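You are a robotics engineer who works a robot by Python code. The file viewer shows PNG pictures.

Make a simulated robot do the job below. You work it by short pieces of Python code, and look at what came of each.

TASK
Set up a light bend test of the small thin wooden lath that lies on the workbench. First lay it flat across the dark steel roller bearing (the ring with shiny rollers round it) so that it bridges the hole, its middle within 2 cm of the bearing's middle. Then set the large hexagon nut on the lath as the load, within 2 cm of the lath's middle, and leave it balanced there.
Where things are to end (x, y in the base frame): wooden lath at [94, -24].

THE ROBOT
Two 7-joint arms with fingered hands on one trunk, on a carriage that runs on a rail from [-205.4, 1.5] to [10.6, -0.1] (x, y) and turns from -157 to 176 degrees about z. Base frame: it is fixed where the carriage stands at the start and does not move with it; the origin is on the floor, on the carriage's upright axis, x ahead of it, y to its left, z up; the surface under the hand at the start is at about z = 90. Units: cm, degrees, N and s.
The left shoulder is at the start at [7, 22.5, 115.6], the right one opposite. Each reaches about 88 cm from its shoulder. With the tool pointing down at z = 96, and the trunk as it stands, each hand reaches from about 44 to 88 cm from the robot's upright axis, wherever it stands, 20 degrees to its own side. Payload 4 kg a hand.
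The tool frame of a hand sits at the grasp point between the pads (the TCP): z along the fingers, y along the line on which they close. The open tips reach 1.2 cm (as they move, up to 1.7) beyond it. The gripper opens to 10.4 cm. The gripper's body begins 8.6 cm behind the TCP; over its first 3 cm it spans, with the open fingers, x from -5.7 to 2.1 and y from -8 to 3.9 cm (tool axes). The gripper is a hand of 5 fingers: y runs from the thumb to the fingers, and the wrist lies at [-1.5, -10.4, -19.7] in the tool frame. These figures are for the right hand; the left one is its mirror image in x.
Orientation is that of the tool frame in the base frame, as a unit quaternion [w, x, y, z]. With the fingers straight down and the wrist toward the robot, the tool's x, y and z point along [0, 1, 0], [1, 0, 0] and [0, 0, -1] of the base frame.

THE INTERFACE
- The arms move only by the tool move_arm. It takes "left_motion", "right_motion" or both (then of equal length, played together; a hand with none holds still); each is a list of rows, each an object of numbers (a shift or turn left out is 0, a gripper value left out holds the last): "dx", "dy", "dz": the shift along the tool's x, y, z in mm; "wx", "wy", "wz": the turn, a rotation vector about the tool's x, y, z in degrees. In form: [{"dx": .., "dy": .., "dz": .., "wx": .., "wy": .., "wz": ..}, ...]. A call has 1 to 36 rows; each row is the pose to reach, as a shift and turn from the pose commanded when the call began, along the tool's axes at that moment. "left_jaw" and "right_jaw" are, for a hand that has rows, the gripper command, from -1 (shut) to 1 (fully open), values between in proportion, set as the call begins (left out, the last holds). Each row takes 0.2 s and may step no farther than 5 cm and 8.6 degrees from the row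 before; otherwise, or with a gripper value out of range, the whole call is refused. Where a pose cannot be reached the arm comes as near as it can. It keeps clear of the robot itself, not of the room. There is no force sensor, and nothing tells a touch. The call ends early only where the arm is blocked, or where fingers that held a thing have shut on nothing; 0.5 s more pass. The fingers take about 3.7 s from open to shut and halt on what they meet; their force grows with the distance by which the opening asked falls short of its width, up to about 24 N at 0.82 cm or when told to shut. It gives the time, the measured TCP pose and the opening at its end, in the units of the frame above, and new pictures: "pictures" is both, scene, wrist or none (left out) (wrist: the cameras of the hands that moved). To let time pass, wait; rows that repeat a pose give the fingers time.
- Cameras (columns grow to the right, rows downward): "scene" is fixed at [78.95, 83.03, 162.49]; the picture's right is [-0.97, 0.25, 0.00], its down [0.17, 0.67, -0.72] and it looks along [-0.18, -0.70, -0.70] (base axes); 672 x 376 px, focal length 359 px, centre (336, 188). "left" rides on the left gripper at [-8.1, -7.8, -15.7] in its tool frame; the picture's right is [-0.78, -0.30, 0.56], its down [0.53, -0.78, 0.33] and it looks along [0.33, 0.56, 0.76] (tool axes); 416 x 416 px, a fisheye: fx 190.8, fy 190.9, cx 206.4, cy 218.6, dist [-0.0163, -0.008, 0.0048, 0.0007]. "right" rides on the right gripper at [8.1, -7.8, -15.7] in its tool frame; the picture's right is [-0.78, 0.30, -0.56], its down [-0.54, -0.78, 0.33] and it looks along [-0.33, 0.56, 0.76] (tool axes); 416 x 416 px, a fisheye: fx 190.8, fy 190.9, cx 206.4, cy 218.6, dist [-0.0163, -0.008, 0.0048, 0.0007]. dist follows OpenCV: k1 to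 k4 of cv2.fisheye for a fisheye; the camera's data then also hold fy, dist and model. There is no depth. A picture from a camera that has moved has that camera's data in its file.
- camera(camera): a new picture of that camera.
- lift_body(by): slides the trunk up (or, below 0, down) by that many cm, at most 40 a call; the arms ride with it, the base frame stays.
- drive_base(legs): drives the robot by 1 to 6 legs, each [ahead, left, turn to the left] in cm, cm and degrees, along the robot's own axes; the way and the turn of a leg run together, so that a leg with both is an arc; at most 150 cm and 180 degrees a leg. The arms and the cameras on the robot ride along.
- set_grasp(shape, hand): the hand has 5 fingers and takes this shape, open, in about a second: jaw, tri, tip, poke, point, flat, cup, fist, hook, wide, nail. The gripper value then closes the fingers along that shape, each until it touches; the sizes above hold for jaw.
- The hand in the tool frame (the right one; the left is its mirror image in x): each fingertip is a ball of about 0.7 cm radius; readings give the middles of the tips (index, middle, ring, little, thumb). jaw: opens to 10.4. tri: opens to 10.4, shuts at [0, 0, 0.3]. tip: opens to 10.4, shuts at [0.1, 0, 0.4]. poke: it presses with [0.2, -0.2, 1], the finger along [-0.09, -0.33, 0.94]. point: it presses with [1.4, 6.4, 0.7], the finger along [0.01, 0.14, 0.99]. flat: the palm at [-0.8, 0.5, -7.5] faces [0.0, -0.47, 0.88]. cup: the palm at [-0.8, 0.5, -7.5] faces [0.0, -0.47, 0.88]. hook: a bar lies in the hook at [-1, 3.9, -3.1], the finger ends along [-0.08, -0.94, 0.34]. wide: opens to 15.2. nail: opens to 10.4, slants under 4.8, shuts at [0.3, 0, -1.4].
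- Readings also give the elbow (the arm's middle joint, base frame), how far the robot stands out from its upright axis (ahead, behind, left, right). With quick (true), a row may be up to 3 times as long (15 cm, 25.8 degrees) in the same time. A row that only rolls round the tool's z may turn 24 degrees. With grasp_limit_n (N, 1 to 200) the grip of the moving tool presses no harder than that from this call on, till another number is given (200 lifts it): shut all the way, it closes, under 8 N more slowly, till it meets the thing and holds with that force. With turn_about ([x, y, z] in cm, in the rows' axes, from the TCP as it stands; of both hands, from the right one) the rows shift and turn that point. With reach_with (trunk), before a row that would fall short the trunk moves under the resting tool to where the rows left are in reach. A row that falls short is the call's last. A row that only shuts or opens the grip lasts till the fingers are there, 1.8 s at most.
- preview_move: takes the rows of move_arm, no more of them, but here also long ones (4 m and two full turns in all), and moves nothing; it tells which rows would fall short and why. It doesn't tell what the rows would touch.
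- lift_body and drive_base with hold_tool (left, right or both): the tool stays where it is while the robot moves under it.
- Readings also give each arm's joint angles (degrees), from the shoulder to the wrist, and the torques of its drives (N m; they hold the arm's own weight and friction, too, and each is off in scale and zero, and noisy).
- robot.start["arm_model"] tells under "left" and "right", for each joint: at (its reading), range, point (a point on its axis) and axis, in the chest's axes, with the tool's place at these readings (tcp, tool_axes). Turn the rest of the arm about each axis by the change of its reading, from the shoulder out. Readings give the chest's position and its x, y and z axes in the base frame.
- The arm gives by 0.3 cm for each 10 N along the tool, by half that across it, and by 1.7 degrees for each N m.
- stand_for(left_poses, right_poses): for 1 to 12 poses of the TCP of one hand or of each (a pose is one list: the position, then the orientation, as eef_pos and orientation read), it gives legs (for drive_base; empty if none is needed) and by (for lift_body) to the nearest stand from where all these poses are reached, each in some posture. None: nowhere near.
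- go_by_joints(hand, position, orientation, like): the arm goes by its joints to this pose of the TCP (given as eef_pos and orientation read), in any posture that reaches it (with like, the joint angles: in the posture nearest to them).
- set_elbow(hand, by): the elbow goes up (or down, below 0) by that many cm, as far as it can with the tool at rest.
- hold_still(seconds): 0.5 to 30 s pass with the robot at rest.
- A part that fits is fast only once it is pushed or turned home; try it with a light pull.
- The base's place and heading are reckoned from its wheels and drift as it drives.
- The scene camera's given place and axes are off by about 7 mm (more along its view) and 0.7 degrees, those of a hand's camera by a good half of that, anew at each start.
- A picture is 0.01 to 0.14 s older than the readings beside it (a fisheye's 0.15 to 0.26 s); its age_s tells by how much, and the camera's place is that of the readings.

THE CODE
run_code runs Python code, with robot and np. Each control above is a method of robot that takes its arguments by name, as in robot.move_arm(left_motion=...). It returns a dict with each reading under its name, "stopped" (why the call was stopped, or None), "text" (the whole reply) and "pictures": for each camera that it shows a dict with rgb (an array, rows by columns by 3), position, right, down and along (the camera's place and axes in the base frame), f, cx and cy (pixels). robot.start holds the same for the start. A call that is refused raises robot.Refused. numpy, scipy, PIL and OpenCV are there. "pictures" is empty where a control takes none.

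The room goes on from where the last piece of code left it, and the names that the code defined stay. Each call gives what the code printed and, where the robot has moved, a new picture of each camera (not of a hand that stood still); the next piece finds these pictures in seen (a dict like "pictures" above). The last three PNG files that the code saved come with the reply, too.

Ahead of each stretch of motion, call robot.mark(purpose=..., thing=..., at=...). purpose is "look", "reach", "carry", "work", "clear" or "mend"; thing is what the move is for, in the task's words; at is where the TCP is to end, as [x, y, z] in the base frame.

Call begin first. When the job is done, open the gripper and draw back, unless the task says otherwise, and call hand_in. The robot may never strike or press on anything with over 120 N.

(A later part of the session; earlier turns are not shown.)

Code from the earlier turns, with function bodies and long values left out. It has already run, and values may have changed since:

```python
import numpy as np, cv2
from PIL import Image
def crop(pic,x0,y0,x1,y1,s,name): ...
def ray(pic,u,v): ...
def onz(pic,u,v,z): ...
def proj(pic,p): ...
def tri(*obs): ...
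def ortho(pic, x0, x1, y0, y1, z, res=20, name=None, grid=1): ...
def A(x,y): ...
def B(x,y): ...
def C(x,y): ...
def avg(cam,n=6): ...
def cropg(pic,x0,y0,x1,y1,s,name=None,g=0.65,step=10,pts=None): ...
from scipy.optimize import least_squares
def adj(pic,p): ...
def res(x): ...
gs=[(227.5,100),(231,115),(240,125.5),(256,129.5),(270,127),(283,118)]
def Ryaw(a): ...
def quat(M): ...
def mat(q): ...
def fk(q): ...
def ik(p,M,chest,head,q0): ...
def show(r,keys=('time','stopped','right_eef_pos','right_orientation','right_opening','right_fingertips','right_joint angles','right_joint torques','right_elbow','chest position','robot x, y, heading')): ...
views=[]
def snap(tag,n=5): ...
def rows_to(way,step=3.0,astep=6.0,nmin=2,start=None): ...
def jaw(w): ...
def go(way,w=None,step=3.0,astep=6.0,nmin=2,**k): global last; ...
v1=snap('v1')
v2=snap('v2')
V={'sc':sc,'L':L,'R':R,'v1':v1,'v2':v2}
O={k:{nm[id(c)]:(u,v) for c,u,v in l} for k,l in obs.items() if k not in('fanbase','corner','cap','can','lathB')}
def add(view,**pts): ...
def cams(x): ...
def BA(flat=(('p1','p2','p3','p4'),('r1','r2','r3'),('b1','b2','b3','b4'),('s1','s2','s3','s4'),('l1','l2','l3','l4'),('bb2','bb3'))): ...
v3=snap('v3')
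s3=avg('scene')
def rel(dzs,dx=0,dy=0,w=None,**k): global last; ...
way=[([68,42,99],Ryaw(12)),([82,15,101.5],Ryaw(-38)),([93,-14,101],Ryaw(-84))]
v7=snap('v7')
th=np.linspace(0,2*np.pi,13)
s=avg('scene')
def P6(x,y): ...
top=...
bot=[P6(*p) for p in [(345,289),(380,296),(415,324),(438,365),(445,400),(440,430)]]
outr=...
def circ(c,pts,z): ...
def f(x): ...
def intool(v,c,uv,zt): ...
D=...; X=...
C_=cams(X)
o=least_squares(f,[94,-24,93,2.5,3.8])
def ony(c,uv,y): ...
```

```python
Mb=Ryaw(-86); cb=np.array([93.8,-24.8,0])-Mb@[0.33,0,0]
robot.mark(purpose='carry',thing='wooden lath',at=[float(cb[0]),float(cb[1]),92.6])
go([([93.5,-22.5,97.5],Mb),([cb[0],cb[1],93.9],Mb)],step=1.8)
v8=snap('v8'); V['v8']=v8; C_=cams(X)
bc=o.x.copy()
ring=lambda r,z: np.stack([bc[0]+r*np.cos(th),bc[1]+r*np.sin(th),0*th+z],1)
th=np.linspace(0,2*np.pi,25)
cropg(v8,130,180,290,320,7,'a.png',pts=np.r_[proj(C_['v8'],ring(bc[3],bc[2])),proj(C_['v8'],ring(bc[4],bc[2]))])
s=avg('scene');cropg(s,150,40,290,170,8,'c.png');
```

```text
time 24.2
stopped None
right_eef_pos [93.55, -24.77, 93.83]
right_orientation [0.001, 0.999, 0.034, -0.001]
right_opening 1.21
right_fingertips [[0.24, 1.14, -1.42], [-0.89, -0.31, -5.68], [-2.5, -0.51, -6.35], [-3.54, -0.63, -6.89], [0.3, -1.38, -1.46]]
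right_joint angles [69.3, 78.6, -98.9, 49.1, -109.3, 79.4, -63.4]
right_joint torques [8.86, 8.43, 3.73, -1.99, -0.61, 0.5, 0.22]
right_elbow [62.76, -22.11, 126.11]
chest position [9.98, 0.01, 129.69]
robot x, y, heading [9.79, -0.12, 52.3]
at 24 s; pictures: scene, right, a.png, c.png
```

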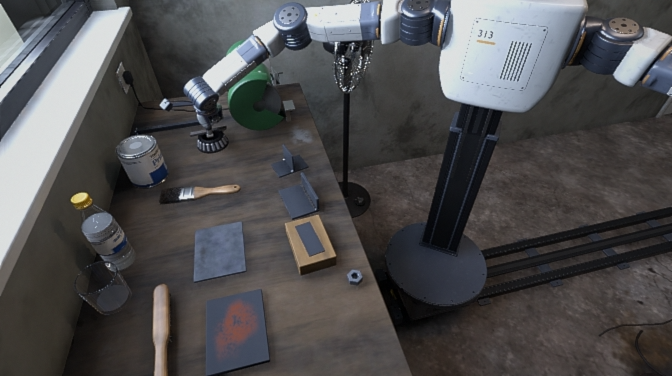

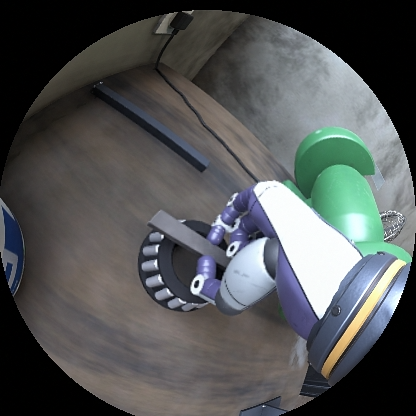

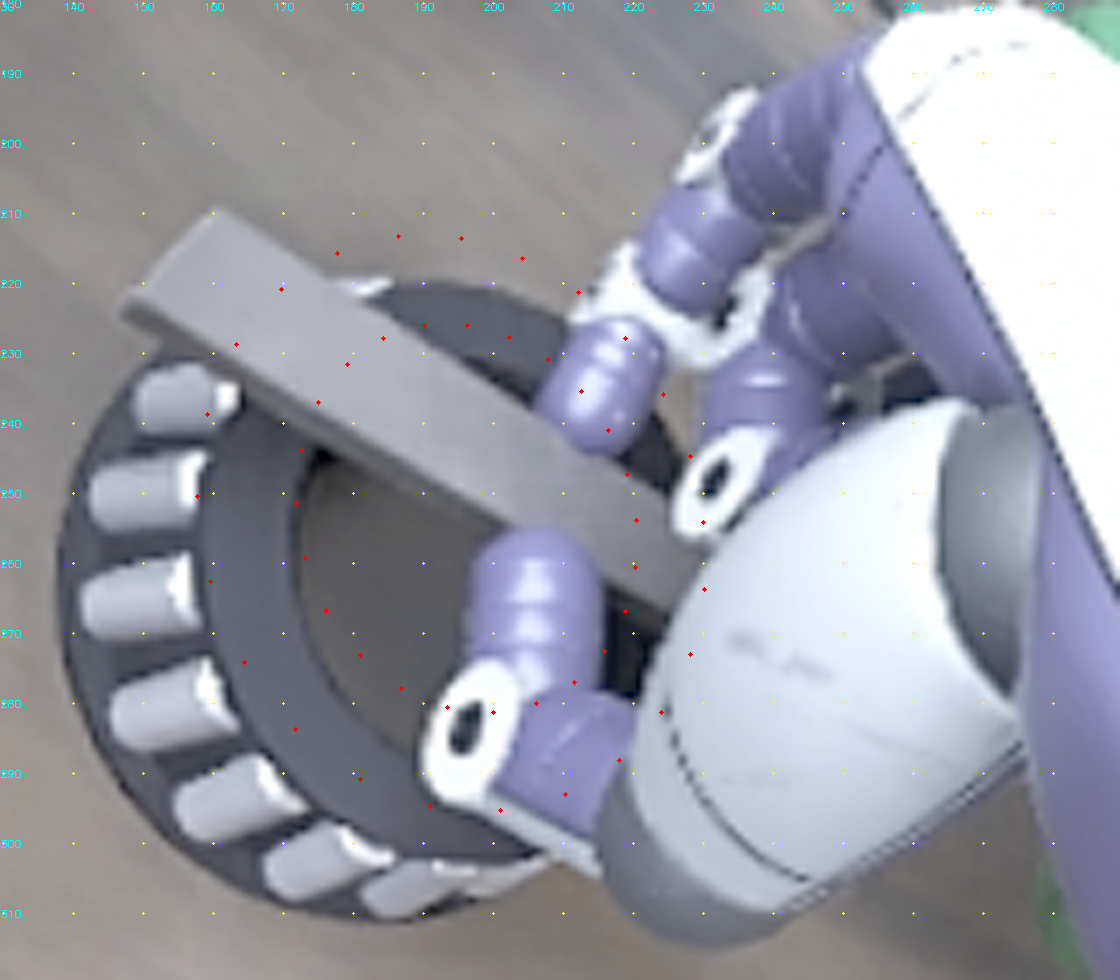

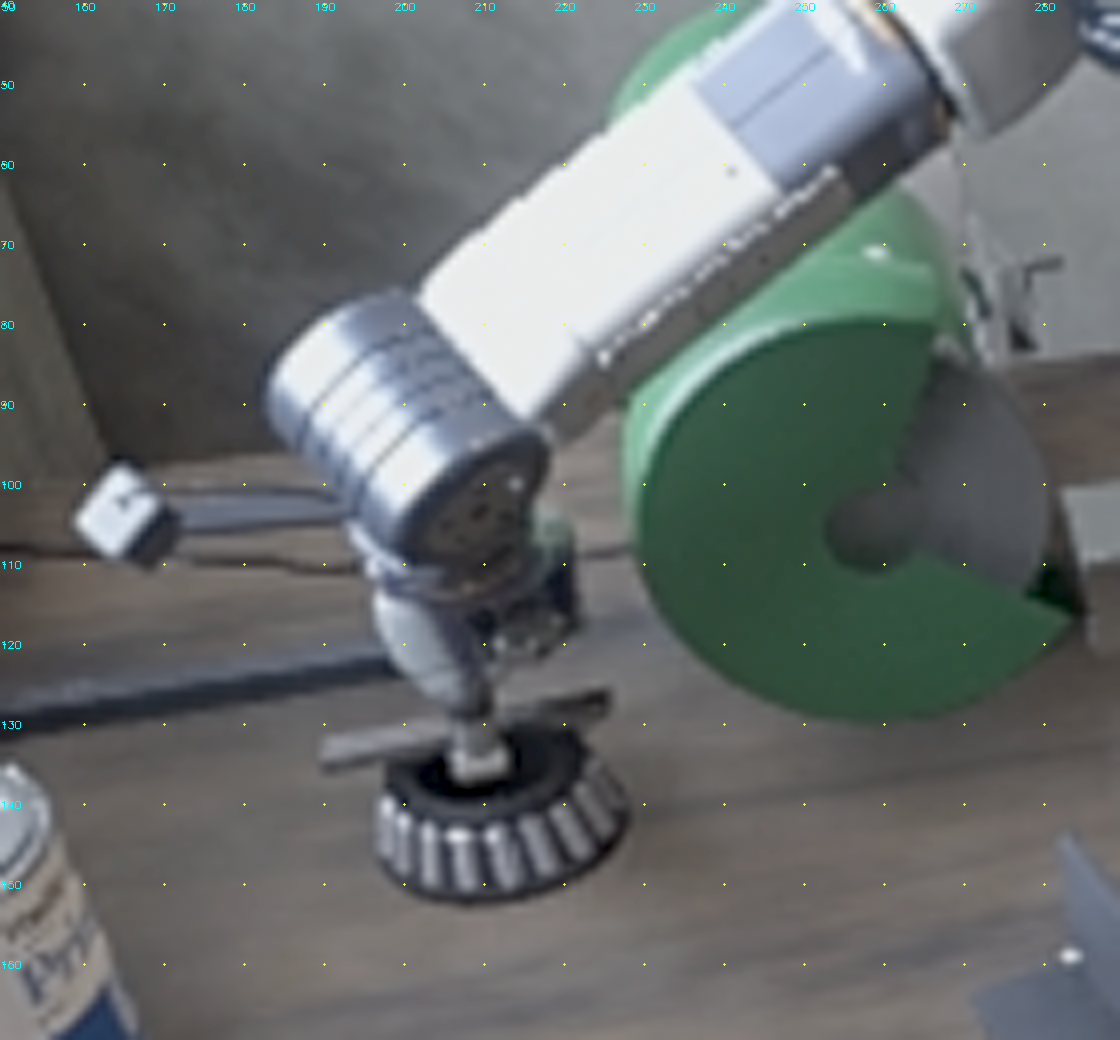

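```python
def P7(x,y): return (130+x/7-.5,180+y/7-.5)
top8=[P7(*p) for p in [(315,452),(297,500),(292,550),(300,615),(330,680),(375,727),(415,750)]]
out8=[P7(*p) for p in [(400,284),(450,281),(510,293),(560,317),(655,418),(678,462),(530,858),(470,862),(400,850),(310,797),(240,705),(205,600),(206,490),(238,418)]]
for z in (92.2,92.5,92.8,93.2): print(z,circ(C_['v7'],top,z),circ(C_['v7'],outr,z),'|',circ(C_['v8'],top8,z),circ(C_['v8'],out8,z))
a=ortho(C_['v7'],84,124,-45,-14,89.9,20,grid=2);b=ortho(C_['v8'],84,124,-45,-14,89.9,20,grid=2)
Image.fromarray(np.hstack([a,b])).save('a.png')
for v in (v7,v8): print(v['M'].T@(v['position']-v['tcp']),v['M'].T@v['along'])
for e in ([6.05,.1,-1],[-5.4,-.2,-1]): print(proj(C_['sc'],v8['tcp']+v8['M']@e))
```

```text
92.2 (array([ 93.39, -25.63,   2.94]), np.float64(0.07)) (array([ 93.37, -25.82,   4.4 ]), np.float64(0.09)) | (array([ 92.96, -24.65,   2.97]), np.float64(0.02)) (array([ 92.82, -24.74,   4.47]), np.float64(0.12))
92.5 (array([ 93.47, -25.38,   2.9 ]), np.float64(0.07)) (array([ 93.45, -25.57,   4.35]), np.float64(0.09)) | (array([ 93.1 , -24.51,   2.92]), np.float64(0.02)) (array([ 92.95, -24.6 ,   4.39]), np.float64(0.12))
92.8 (array([ 93.55, -25.13,   2.86]), np.float64(0.07)) (array([ 93.53, -25.32,   4.29]), np.float64(0.09)) | (array([ 93.23, -24.37,   2.87]), np.float64(0.02)) (array([ 93.09, -24.46,   4.31]), np.float64(0.12))
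93.2 (array([ 93.66, -24.81,   2.82]), np.float64(0.07)) (array([ 93.64, -24.99,   4.22]), np.float64(0.08)) | (array([ 93.41, -24.19,   2.8 ]), np.float64(0.02)) (array([ 93.28, -24.28,   4.2 ]), np.float64(0.11))
[  8.07160065  -7.75168533 -15.46475792] [-0.33392314  0.55676175  0.76059567]
[  7.88805751  -7.79914375 -15.78143864] [-0.33367009  0.55693188  0.76056877]
[190.70179822 134.07815225]
[226.20101394 128.11485404]
at 24 s; pictures: a.png
```

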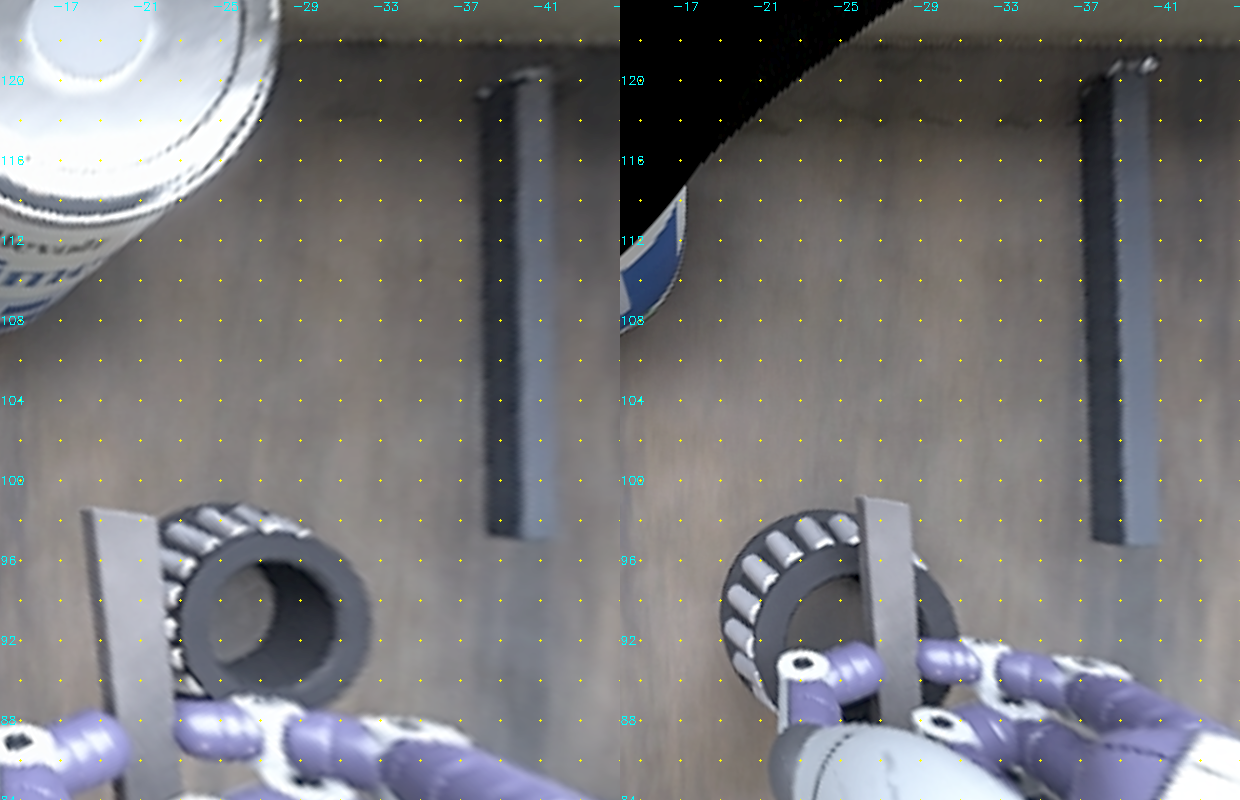

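```python
TC=dict(v8); TC['position']=np.array([8.1,-7.8,-15.7])
for a_ in ('right','down','along'): TC[a_]=np.mean([v['M'].T@v[a_] for v in views],0)
print(np.array([v['M'].T@(v['position']-v['tcp']) for v in views]).round(2))
TC['position']=np.mean([v['M'].T@(v['position']-v['tcp']) for v in (v1,v2,v3)],0)
TC=adj(TC,X[12:18]); print(TC['position'])
print('tips',proj(TC,v8['tips'][[0,4]]))
for z in (0.4,0.6,0.8): print(z,circ(TC,top8,z),circ(TC,out8,z))
for uv in (P7(128,297),P7(218,206),P7(480,498),P7(660,600),P7(535,413),P7(700,545)): print(onz(TC,*uv,-1.0).round(2))
```

```text
[[  8.02  -8.   -15.74]
 [  8.01  -7.79 -15.73]
 [  8.18  -7.83 -15.71]
 [  7.84  -7.81 -15.75]
 [  8.21  -7.71 -15.59]
 [  8.08  -7.91 -15.7 ]
 [  8.07  -7.75 -15.46]
 [  7.89  -7.8  -15.78]]
[  7.68631767  -7.38877046 -15.14445622]
tips [[213.98123384 238.56076434]
 [205.65510824 262.17174808]]
0.4 (array([ 0.22, -0.82,  2.75]), np.float64(0.02)) (array([ 0.09, -0.75,  4.12]), np.float64(0.11))
0.6 (array([ 0.12, -0.73,  2.78]), np.float64(0.02)) (array([-0.01, -0.67,  4.17]), np.float64(0.11))
0.8 (array([ 0.03, -0.65,  2.82]), np.float64(0.02)) (array([-0.11, -0.58,  4.22]), np.float64(0.11))
[ 6.24 -0.74 -1.  ]
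[ 5.83  0.95 -1.  ]
[ 1.15 -0.57 -1.  ]
[-1.93 -0.53 -1.  ]
[ 0.82  0.93 -1.  ]
[-2.32  0.53 -1.  ]
at 24 s; pictures: none, as the robot has not moved
```

```python
last=robot.move_arm(right_motion=[dict(dx=-.6,dy=-3.5,dz=4),dict(dx=-1.2,dy=-6.3,dz=8),dict(dx=-1.2,dy=-7.2,dz=11),dict(dx=-1.2,dy=-7.2,dz=13.5)]); show(last)
v9=snap('v9')
cropg(v9,130,180,290,320,7,'a.png')
s=avg('scene');cropg(s,180,105,240,160,16,'c.png');
```

```text
time 25.3
stopped None
right_eef_pos [93.24, -24.14, 92.62]
right_orientation [0.002, 0.999, 0.034, 0.0]
right_opening 1.28
right_fingertips [[0.33, 1.2, -1.54], [-0.89, -0.31, -5.68], [-2.5, -0.51, -6.35], [-3.54, -0.63, -6.89], [0.3, -1.38, -1.46]]
right_joint angles [67.8, 77.4, -99.1, 48.6, -108.6, 78.4, -62.1]
right_joint torques [6.81, 7.5, 2.91, -1.6, -0.06, 0.37, 0.15]
right_elbow [62.73, -21.81, 125.8]
chest position [9.93, -0.13, 129.56]
robot x, y, heading [9.79, -0.12, 52.3]
at 25 s; pictures: scene, right, a.png, c.png
```

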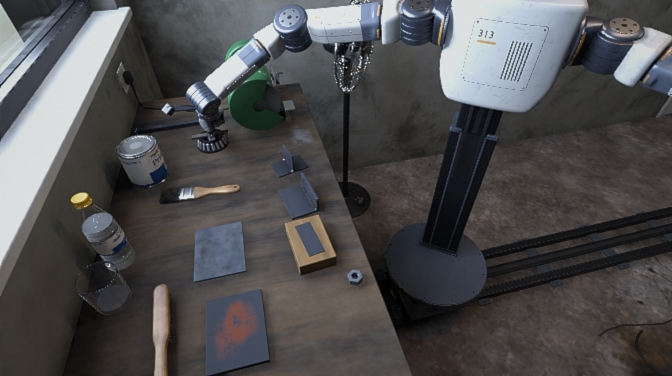

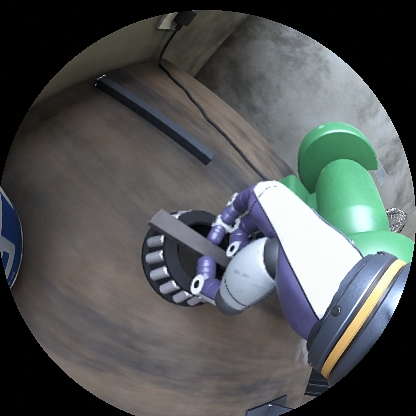

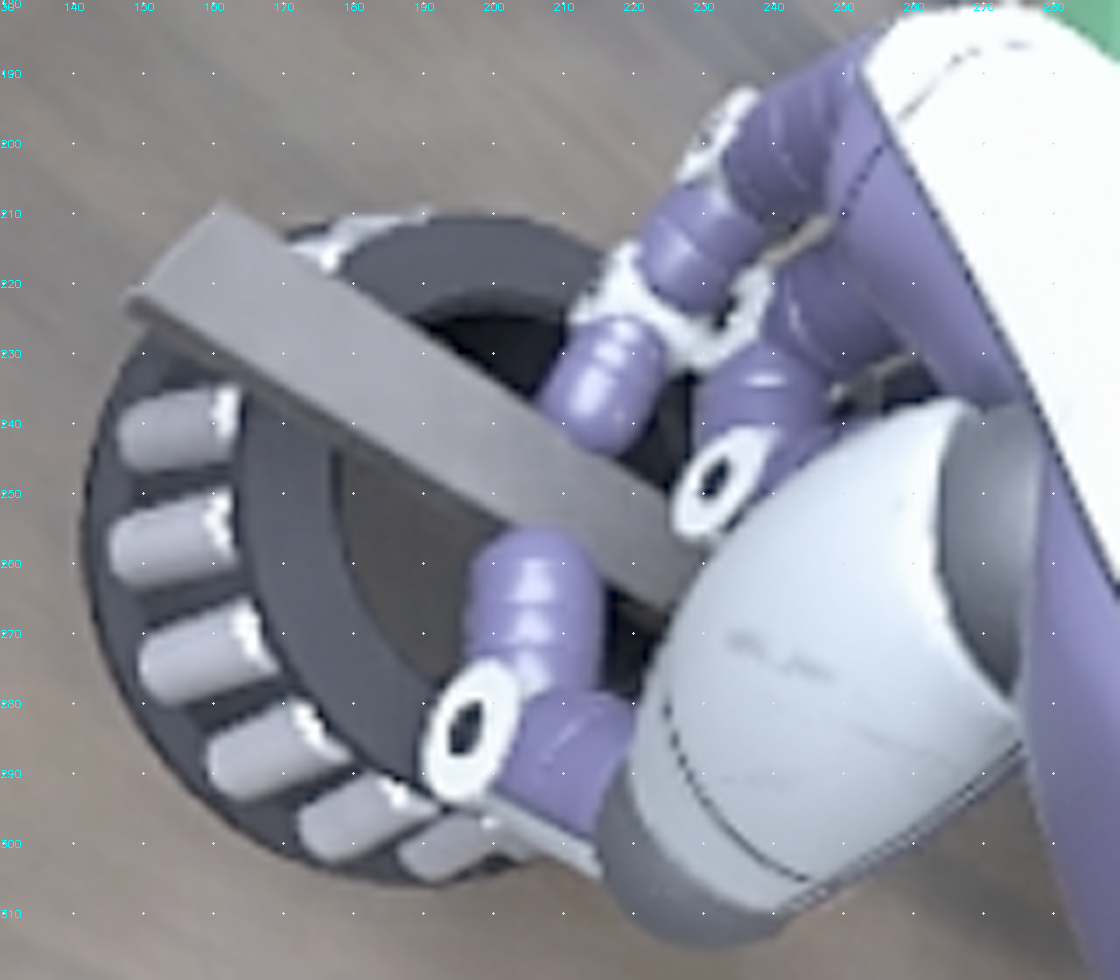

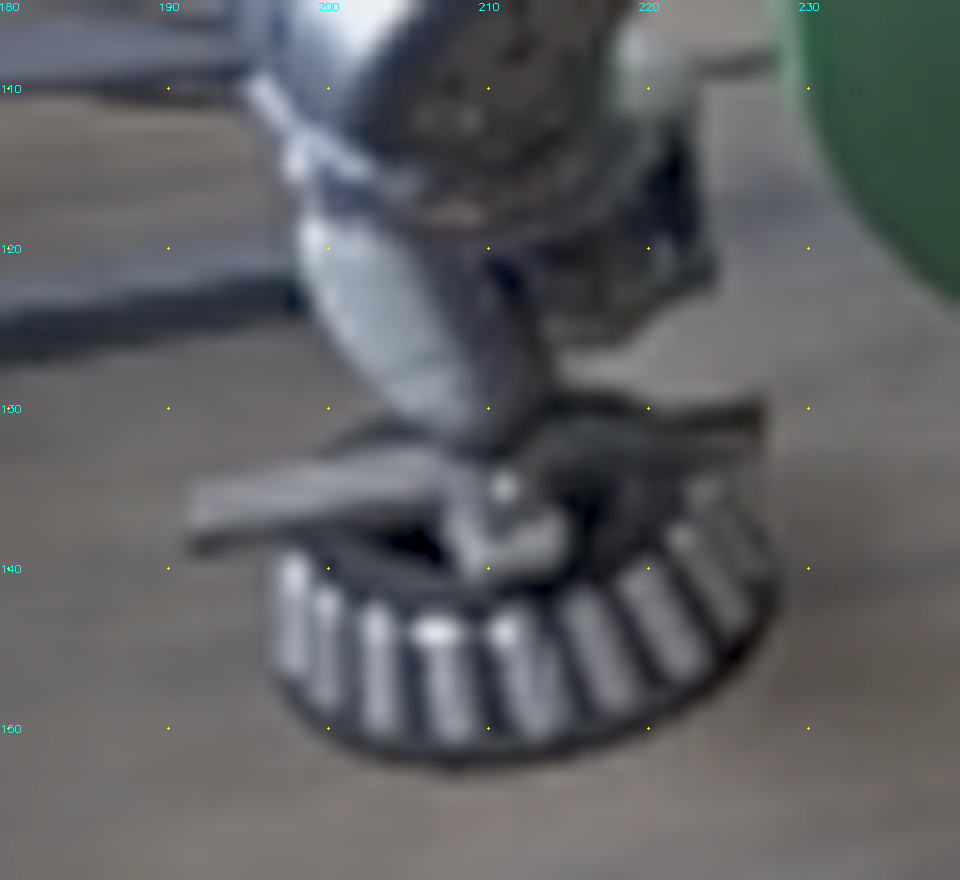

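```python
robot.mark(purpose='clear',thing='wooden lath',at=[93.3,-23.5,97])
rel([0],w=2.6)
last=robot.move_arm(right_motion=[dict(dz=-6),dict(dz=-16),dict(dz=-30,dy=-2),dict(dz=-45,dy=-8)]); show(last)
v10=snap('v10')
cropg(v10,110,190,270,330,7,'a.png')
s=avg('scene');cropg(s,180,105,240,160,16,'c.png');
```

```text
time 26.7
stopped None
right_eef_pos [93.22, -24.1, 92.59]
right_orientation [0.001, 0.999, 0.034, 0.0]
right_opening 2.76
right_fingertips [[0.24, 1.86, -1.46], [-0.97, -0.36, -4.75], [-2.57, -0.7, -5.63], [-3.57, -0.9, -6.34], [0.23, -2.29, -1.62]]
right_joint angles [67.8, 77.4, -99.1, 48.6, -108.5, 78.4, -62.1]
right_joint torques [6.91, 6.79, 2.96, -1.64, -0.22, 0.23, 0.2]
right_elbow [62.73, -21.81, 125.8]
chest position [9.93, -0.16, 129.55]
robot x, y, heading [9.79, -0.12, 52.3]
time 28.0
stopped None
right_eef_pos [93.23, -23.35, 96.98]
right_orientation [0.002, 0.999, 0.034, 0.0]
right_opening 2.66
right_fingertips [[0.33, 2.0, -1.39], [-0.91, -0.38, -4.73], [-2.49, -0.66, -5.51], [-3.72, -0.71, -6.13], [0.28, -2.15, -1.46]]
right_joint angles [73.3, 80.8, -96.5, 54.0, -113.0, 85.2, -62.7]
right_joint torques [7.86, 6.42, 4.51, -1.05, -0.47, 0.43, 0.22]
right_elbow [62.9, -23.36, 127.34]
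chest position [9.99, 0.02, 129.67]
robot x, y, heading [9.79, -0.12, 52.3]
at 28 s; pictures: scene, right, a.png, c.png
```

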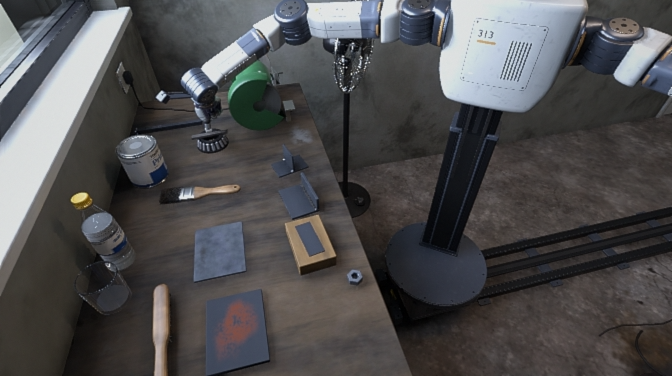

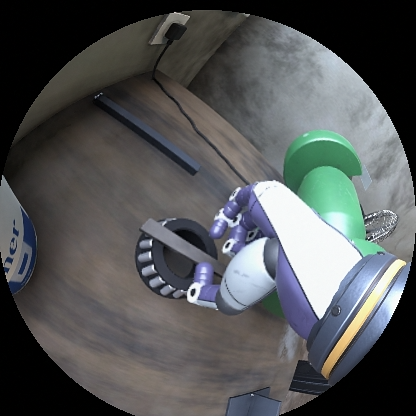

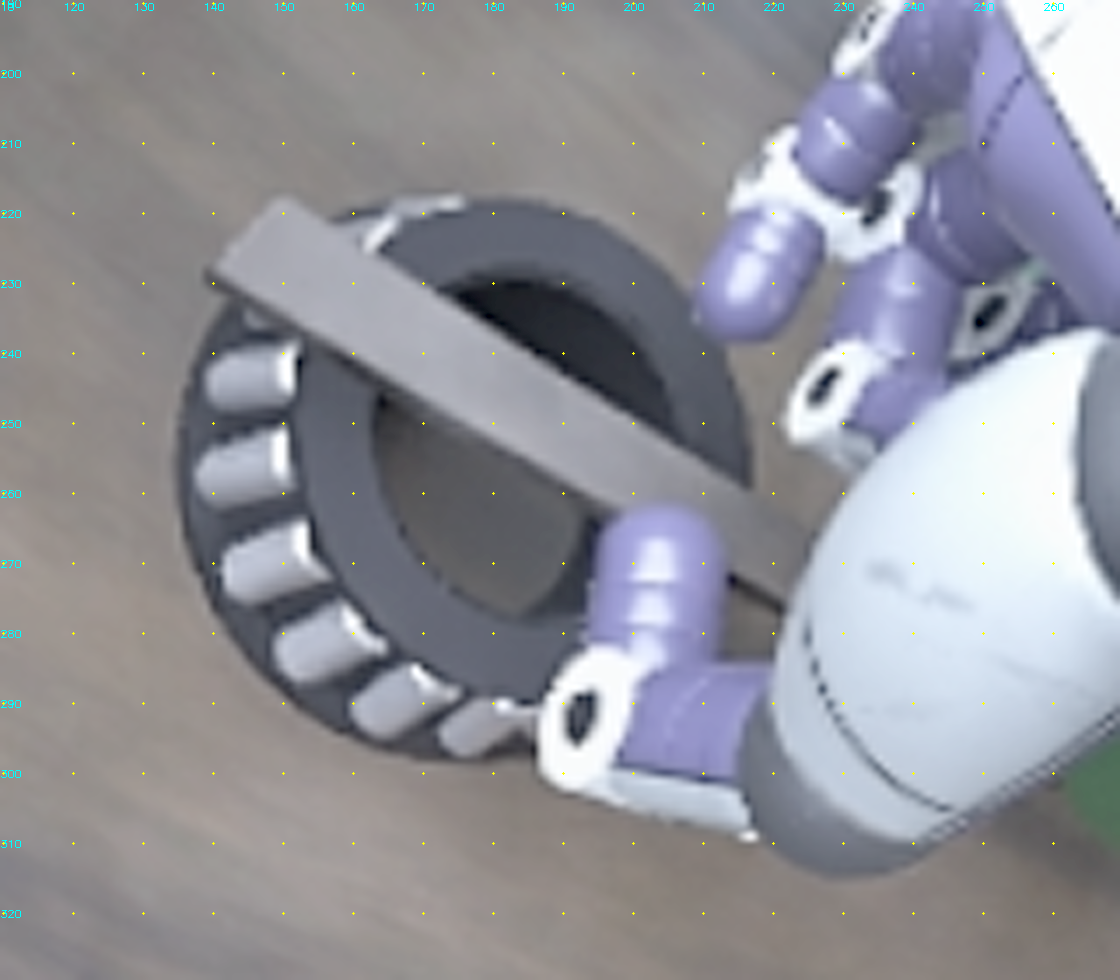

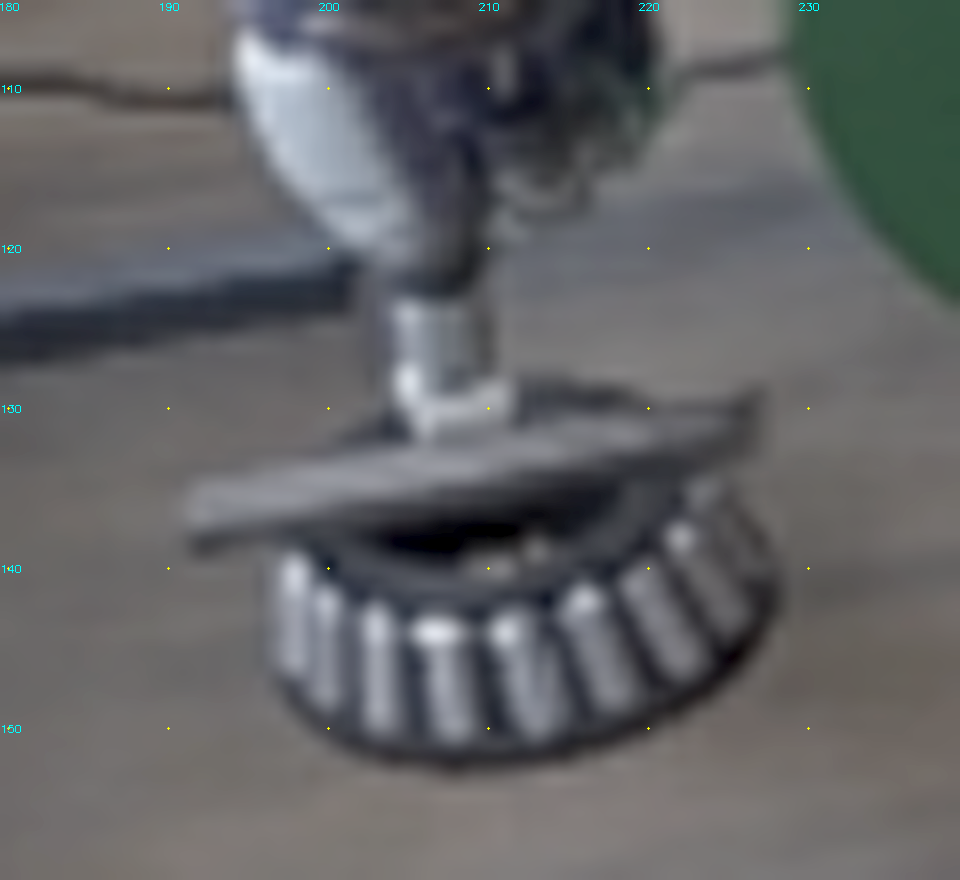

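```python
hexv=[(256.5,316),(265,324.5),(263,338.5),(252.5,346.8),(243.3,339),(245.5,323.5)]
c=C_['v3']
for z in (91.0,91.2,91.4):
    Q=np.array([onz(c,*p,z) for p in hexv]); m=Q.mean(0); print(z,m.round(2),np.degrees(np.arctan2(*(Q-m)[:,[1,0]].T)).round(),np.linalg.norm(Q-m,axis=1).round(2),Q[4:,:2].round(2).tolist())
print([onz(c,*p,89.85).round(2) for p in [(234.5,337.5),(236.5,322.5)]])
def onx(c,uv,x):
    oo,d=ray(c,*uv); return (oo+d*(x-oo[0])/d[0]).round(1)
print('mid',onx(TC,(227,244.5),-0.2),onx(TC,(251,234),-0.1),'index',onx(TC,(234,219),1.2),onx(TC,(218,219),1.0))
# scene rays at v7 into the tool frame
for uv,x in (((220,114.5),-4.8),((214,119),-2.8),((208,121),-1.1)):
    oo,d=ray(C_['sc'],uv[0]+1.5,uv[1]); oo=v7['M'].T@(oo-v7['tcp']); d=v7['M'].T@d
    print([(oo+d*(y-oo[1])/d[1]).round(1).tolist() for y in (-1,1,3)])
cropg(s3,325,255,395,345,12,'a.png')
cropg(v10,195,175,290,275,10,'b.png');
```

```text
91.0 [62.73 38.51 91.  ] [  35.  -29.  -85. -146.  152.   95.] [1.85 1.89 1.87 1.86 1.87 1.88] [[61.09, 39.39], [62.56, 40.38]]
91.2 [62.62 38.71 91.2 ] [  35.  -29.  -85. -146.  152.   95.] [1.83 1.87 1.85 1.83 1.84 1.85] [[61.0, 39.57], [62.45, 40.55]]
91.4 [62.51 38.9  91.4 ] [  35.  -29.  -85. -146.  152.   95.] [1.8  1.84 1.82 1.81 1.82 1.83] [[60.91, 39.76], [62.34, 40.72]]
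[array([60.97, 39.6 , 89.85]), array([62.42, 40.62, 89.85])]
mid [-0.2  0.3 -3.1] [-0.1  0.3 -6.1] index [ 1.2  1.2 -5.3] [ 1.   2.5 -2.4]
[[-5.4, -1.0, -5.5], [-5.4, 1.0, -4.3], [-5.5, 3.0, -3.2]]
[[-3.4, -1.0, -4.4], [-3.4, 1.0, -3.2], [-3.4, 3.0, -2.0]]
[[-1.6, -1.0, -4.1], [-1.6, 1.0, -3.0], [-1.6, 3.0, -1.8]]
at 28 s; pictures: a.png, b.png
```

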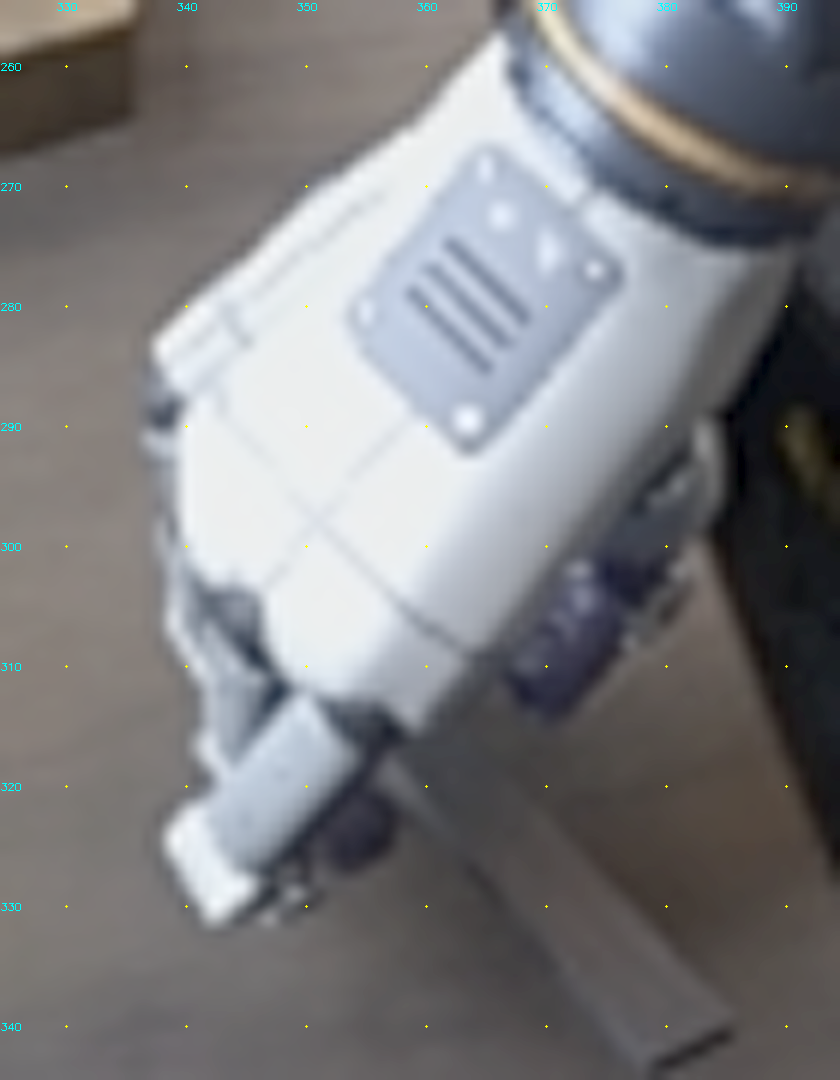

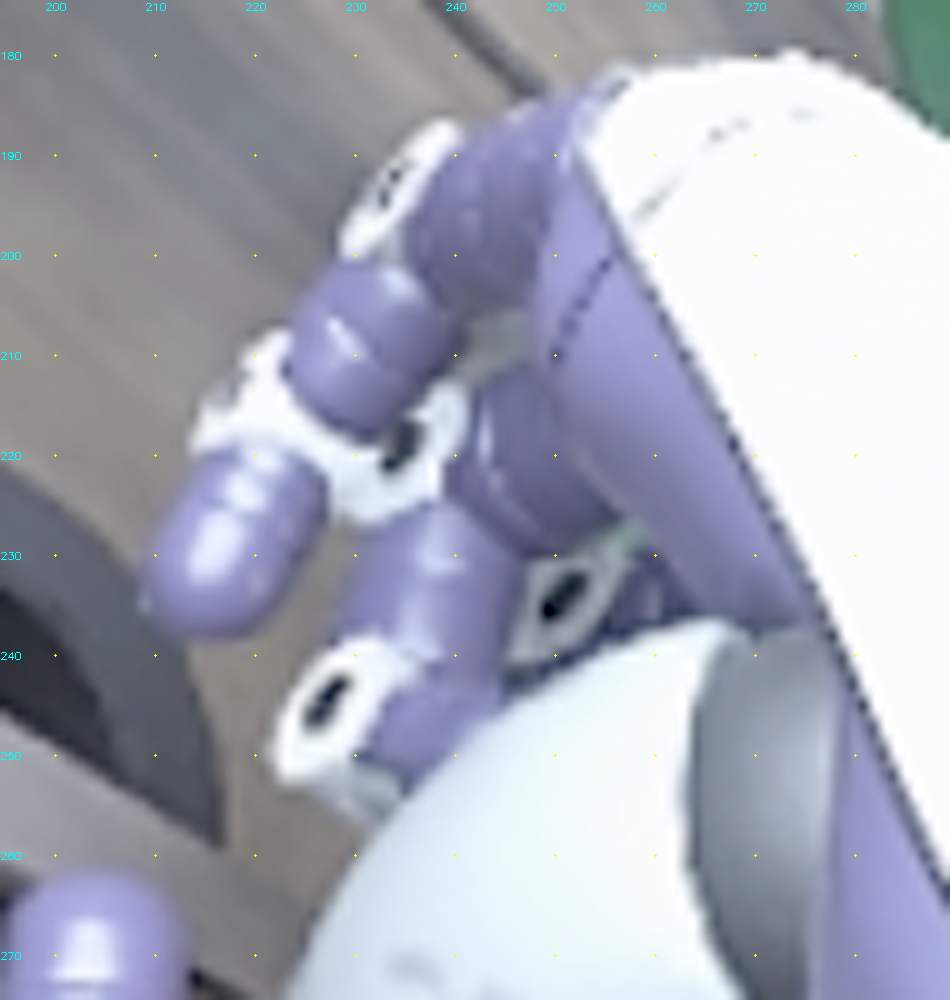

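```python
Mn=Ryaw(3.7); cn=np.array([62.62,38.72,0])-Mn@[0.28,-0.08,0]
robot.mark(purpose='reach',thing='large hexagon nut',at=[float(cn[0]),float(cn[1]),89.3])
go([([91.5,-10,101],Ryaw(-78)),([80,15,101.5],Ryaw(-38)),([65,36,97.5],Ryaw(0)),([cn[0],cn[1],92.3],Mn)],w=4.3,step=3.5,astep=6)
v11=snap('v11')
cropg(v11,150,200,260,310,10,'a.png',step=5)
s11=avg('scene');cropg(s11,310,220,390,310,10,'c.png');
```

```text
time 33.9
stopped None
right_eef_pos [63.0, 38.42, 92.39]
right_orientation [0.0, 0.685, 0.729, 0.0]
right_opening 4.34
right_fingertips [[0.18, 2.87, -1.44], [-0.91, -0.38, -4.73], [-2.49, -0.66, -5.51], [-3.72, -0.71, -6.13], [0.13, -3.03, -1.49]]
right_joint angles [78.1, 26.6, -102.6, 82.5, -133.9, 84.8, -65.2]
right_joint torques [18.18, 0.93, 6.2, 0.39, -0.52, 0.28, 0.18]
right_elbow [61.51, 7.59, 122.77]
chest position [10.01, 0.03, 129.67]
robot x, y, heading [9.79, -0.11, 52.3]
at 34 s; pictures: scene, right, a.png, c.png
```

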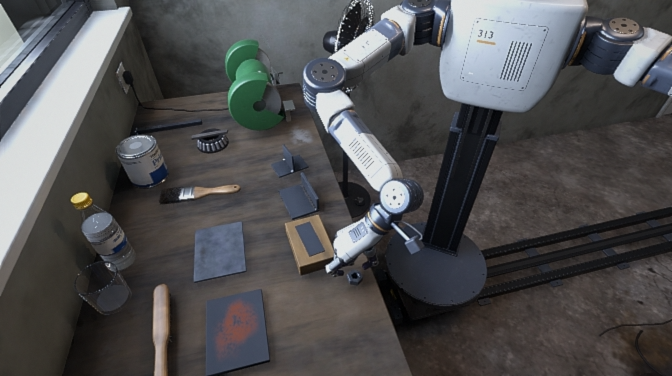

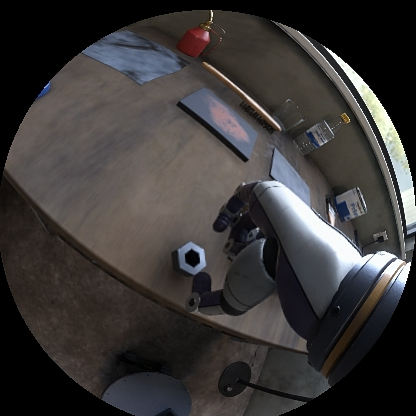

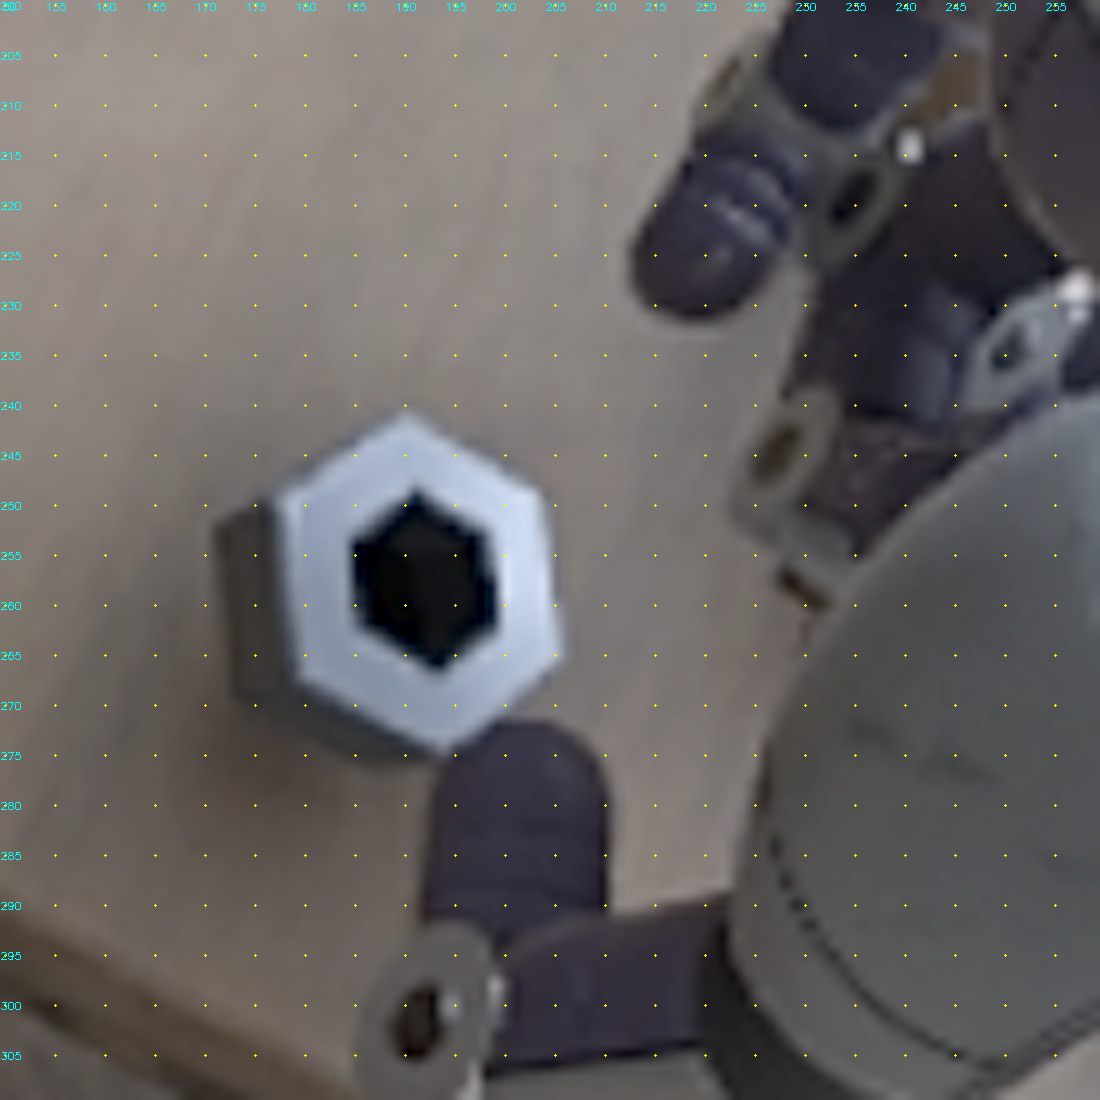

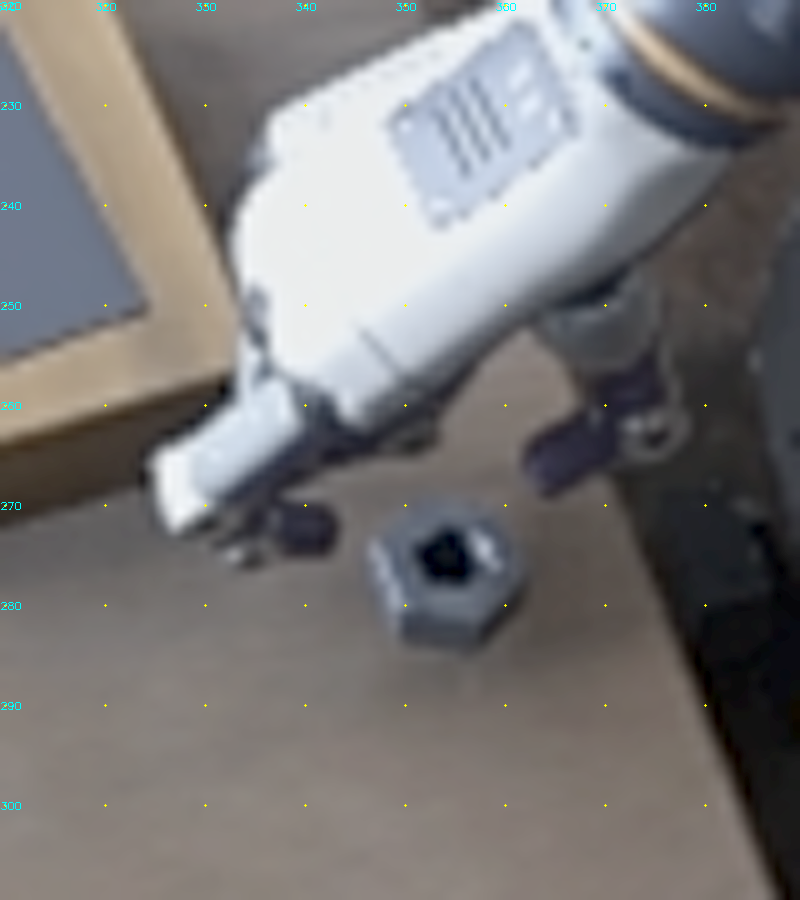

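```python
hv=[(150+x/10-.5,200+y/10-.5) for x,y in [(406,409),(541,490),(566,659),(444,755),(297,678),(274,497)]]
for z in (0.9,1.15,1.4):
    Q=np.array([onz(TC,*p,z) for p in hv]); m=Q.mean(0); print(z,m.round(2),np.degrees(np.arctan2(*(Q-m)[:,[1,0]].T)).round(),np.linalg.norm(Q-m,axis=1).round(2))
print(proj(TC,v11['tips'][[0,4]]))
```

```text
0.9 [ 0.63 -0.64  0.9 ] [  61.  119.  180. -119.  -60.   -1.] [1.74 1.75 1.77 1.73 1.74 1.76]
1.15 [ 0.52 -0.54  1.15] [  61.  119.  180. -119.  -60.   -1.] [1.77 1.78 1.8  1.75 1.77 1.79]
1.4 [ 0.41 -0.43  1.4 ] [  61.  119.  180. -119.  -60.   -1.] [1.79 1.81 1.83 1.78 1.8  1.82]
[[219.42822537 224.05886789]
 [201.56744684 280.13966256]]
at 34 s; pictures: none, as the robot has not moved
```

```python
last=robot.move_arm(right_motion=[dict(dx=1.3,dy=-2.3,dz=8),dict(dx=2.5,dy=-4.3,dz=17),dict(dx=2.5,dy=-4.3,dz=24),dict(dx=2.5,dy=-4.3,dz=28.5),dict(dx=2.5,dy=-4.3,dz=31)]); show(last)
v12=snap('v12')
cropg(v12,150,200,260,310,10,'a.png',step=5)
s=avg('scene');cropg(s,310,220,390,310,10,'c.png');
```

```text
time 35.0
stopped None
right_eef_pos [62.46, 38.74, 89.45]
right_orientation [-0.001, 0.685, 0.729, 0.001]
right_opening 4.34
right_fingertips [[0.18, 2.87, -1.44], [-0.91, -0.38, -4.73], [-2.49, -0.66, -5.51], [-3.72, -0.71, -6.13], [0.13, -3.03, -1.49]]
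right_joint angles [75.4, 24.7, -103.7, 79.3, -135.7, 82.4, -63.8]
right_joint torques [17.36, 0.76, 5.4, 0.51, -0.38, 0.15, 0.19]
right_elbow [60.48, 8.08, 121.3]
chest position [10.0, 0.02, 129.67]
robot x, y, heading [9.79, -0.12, 52.3]
at 35 s; pictures: scene, right, a.png, c.png
```

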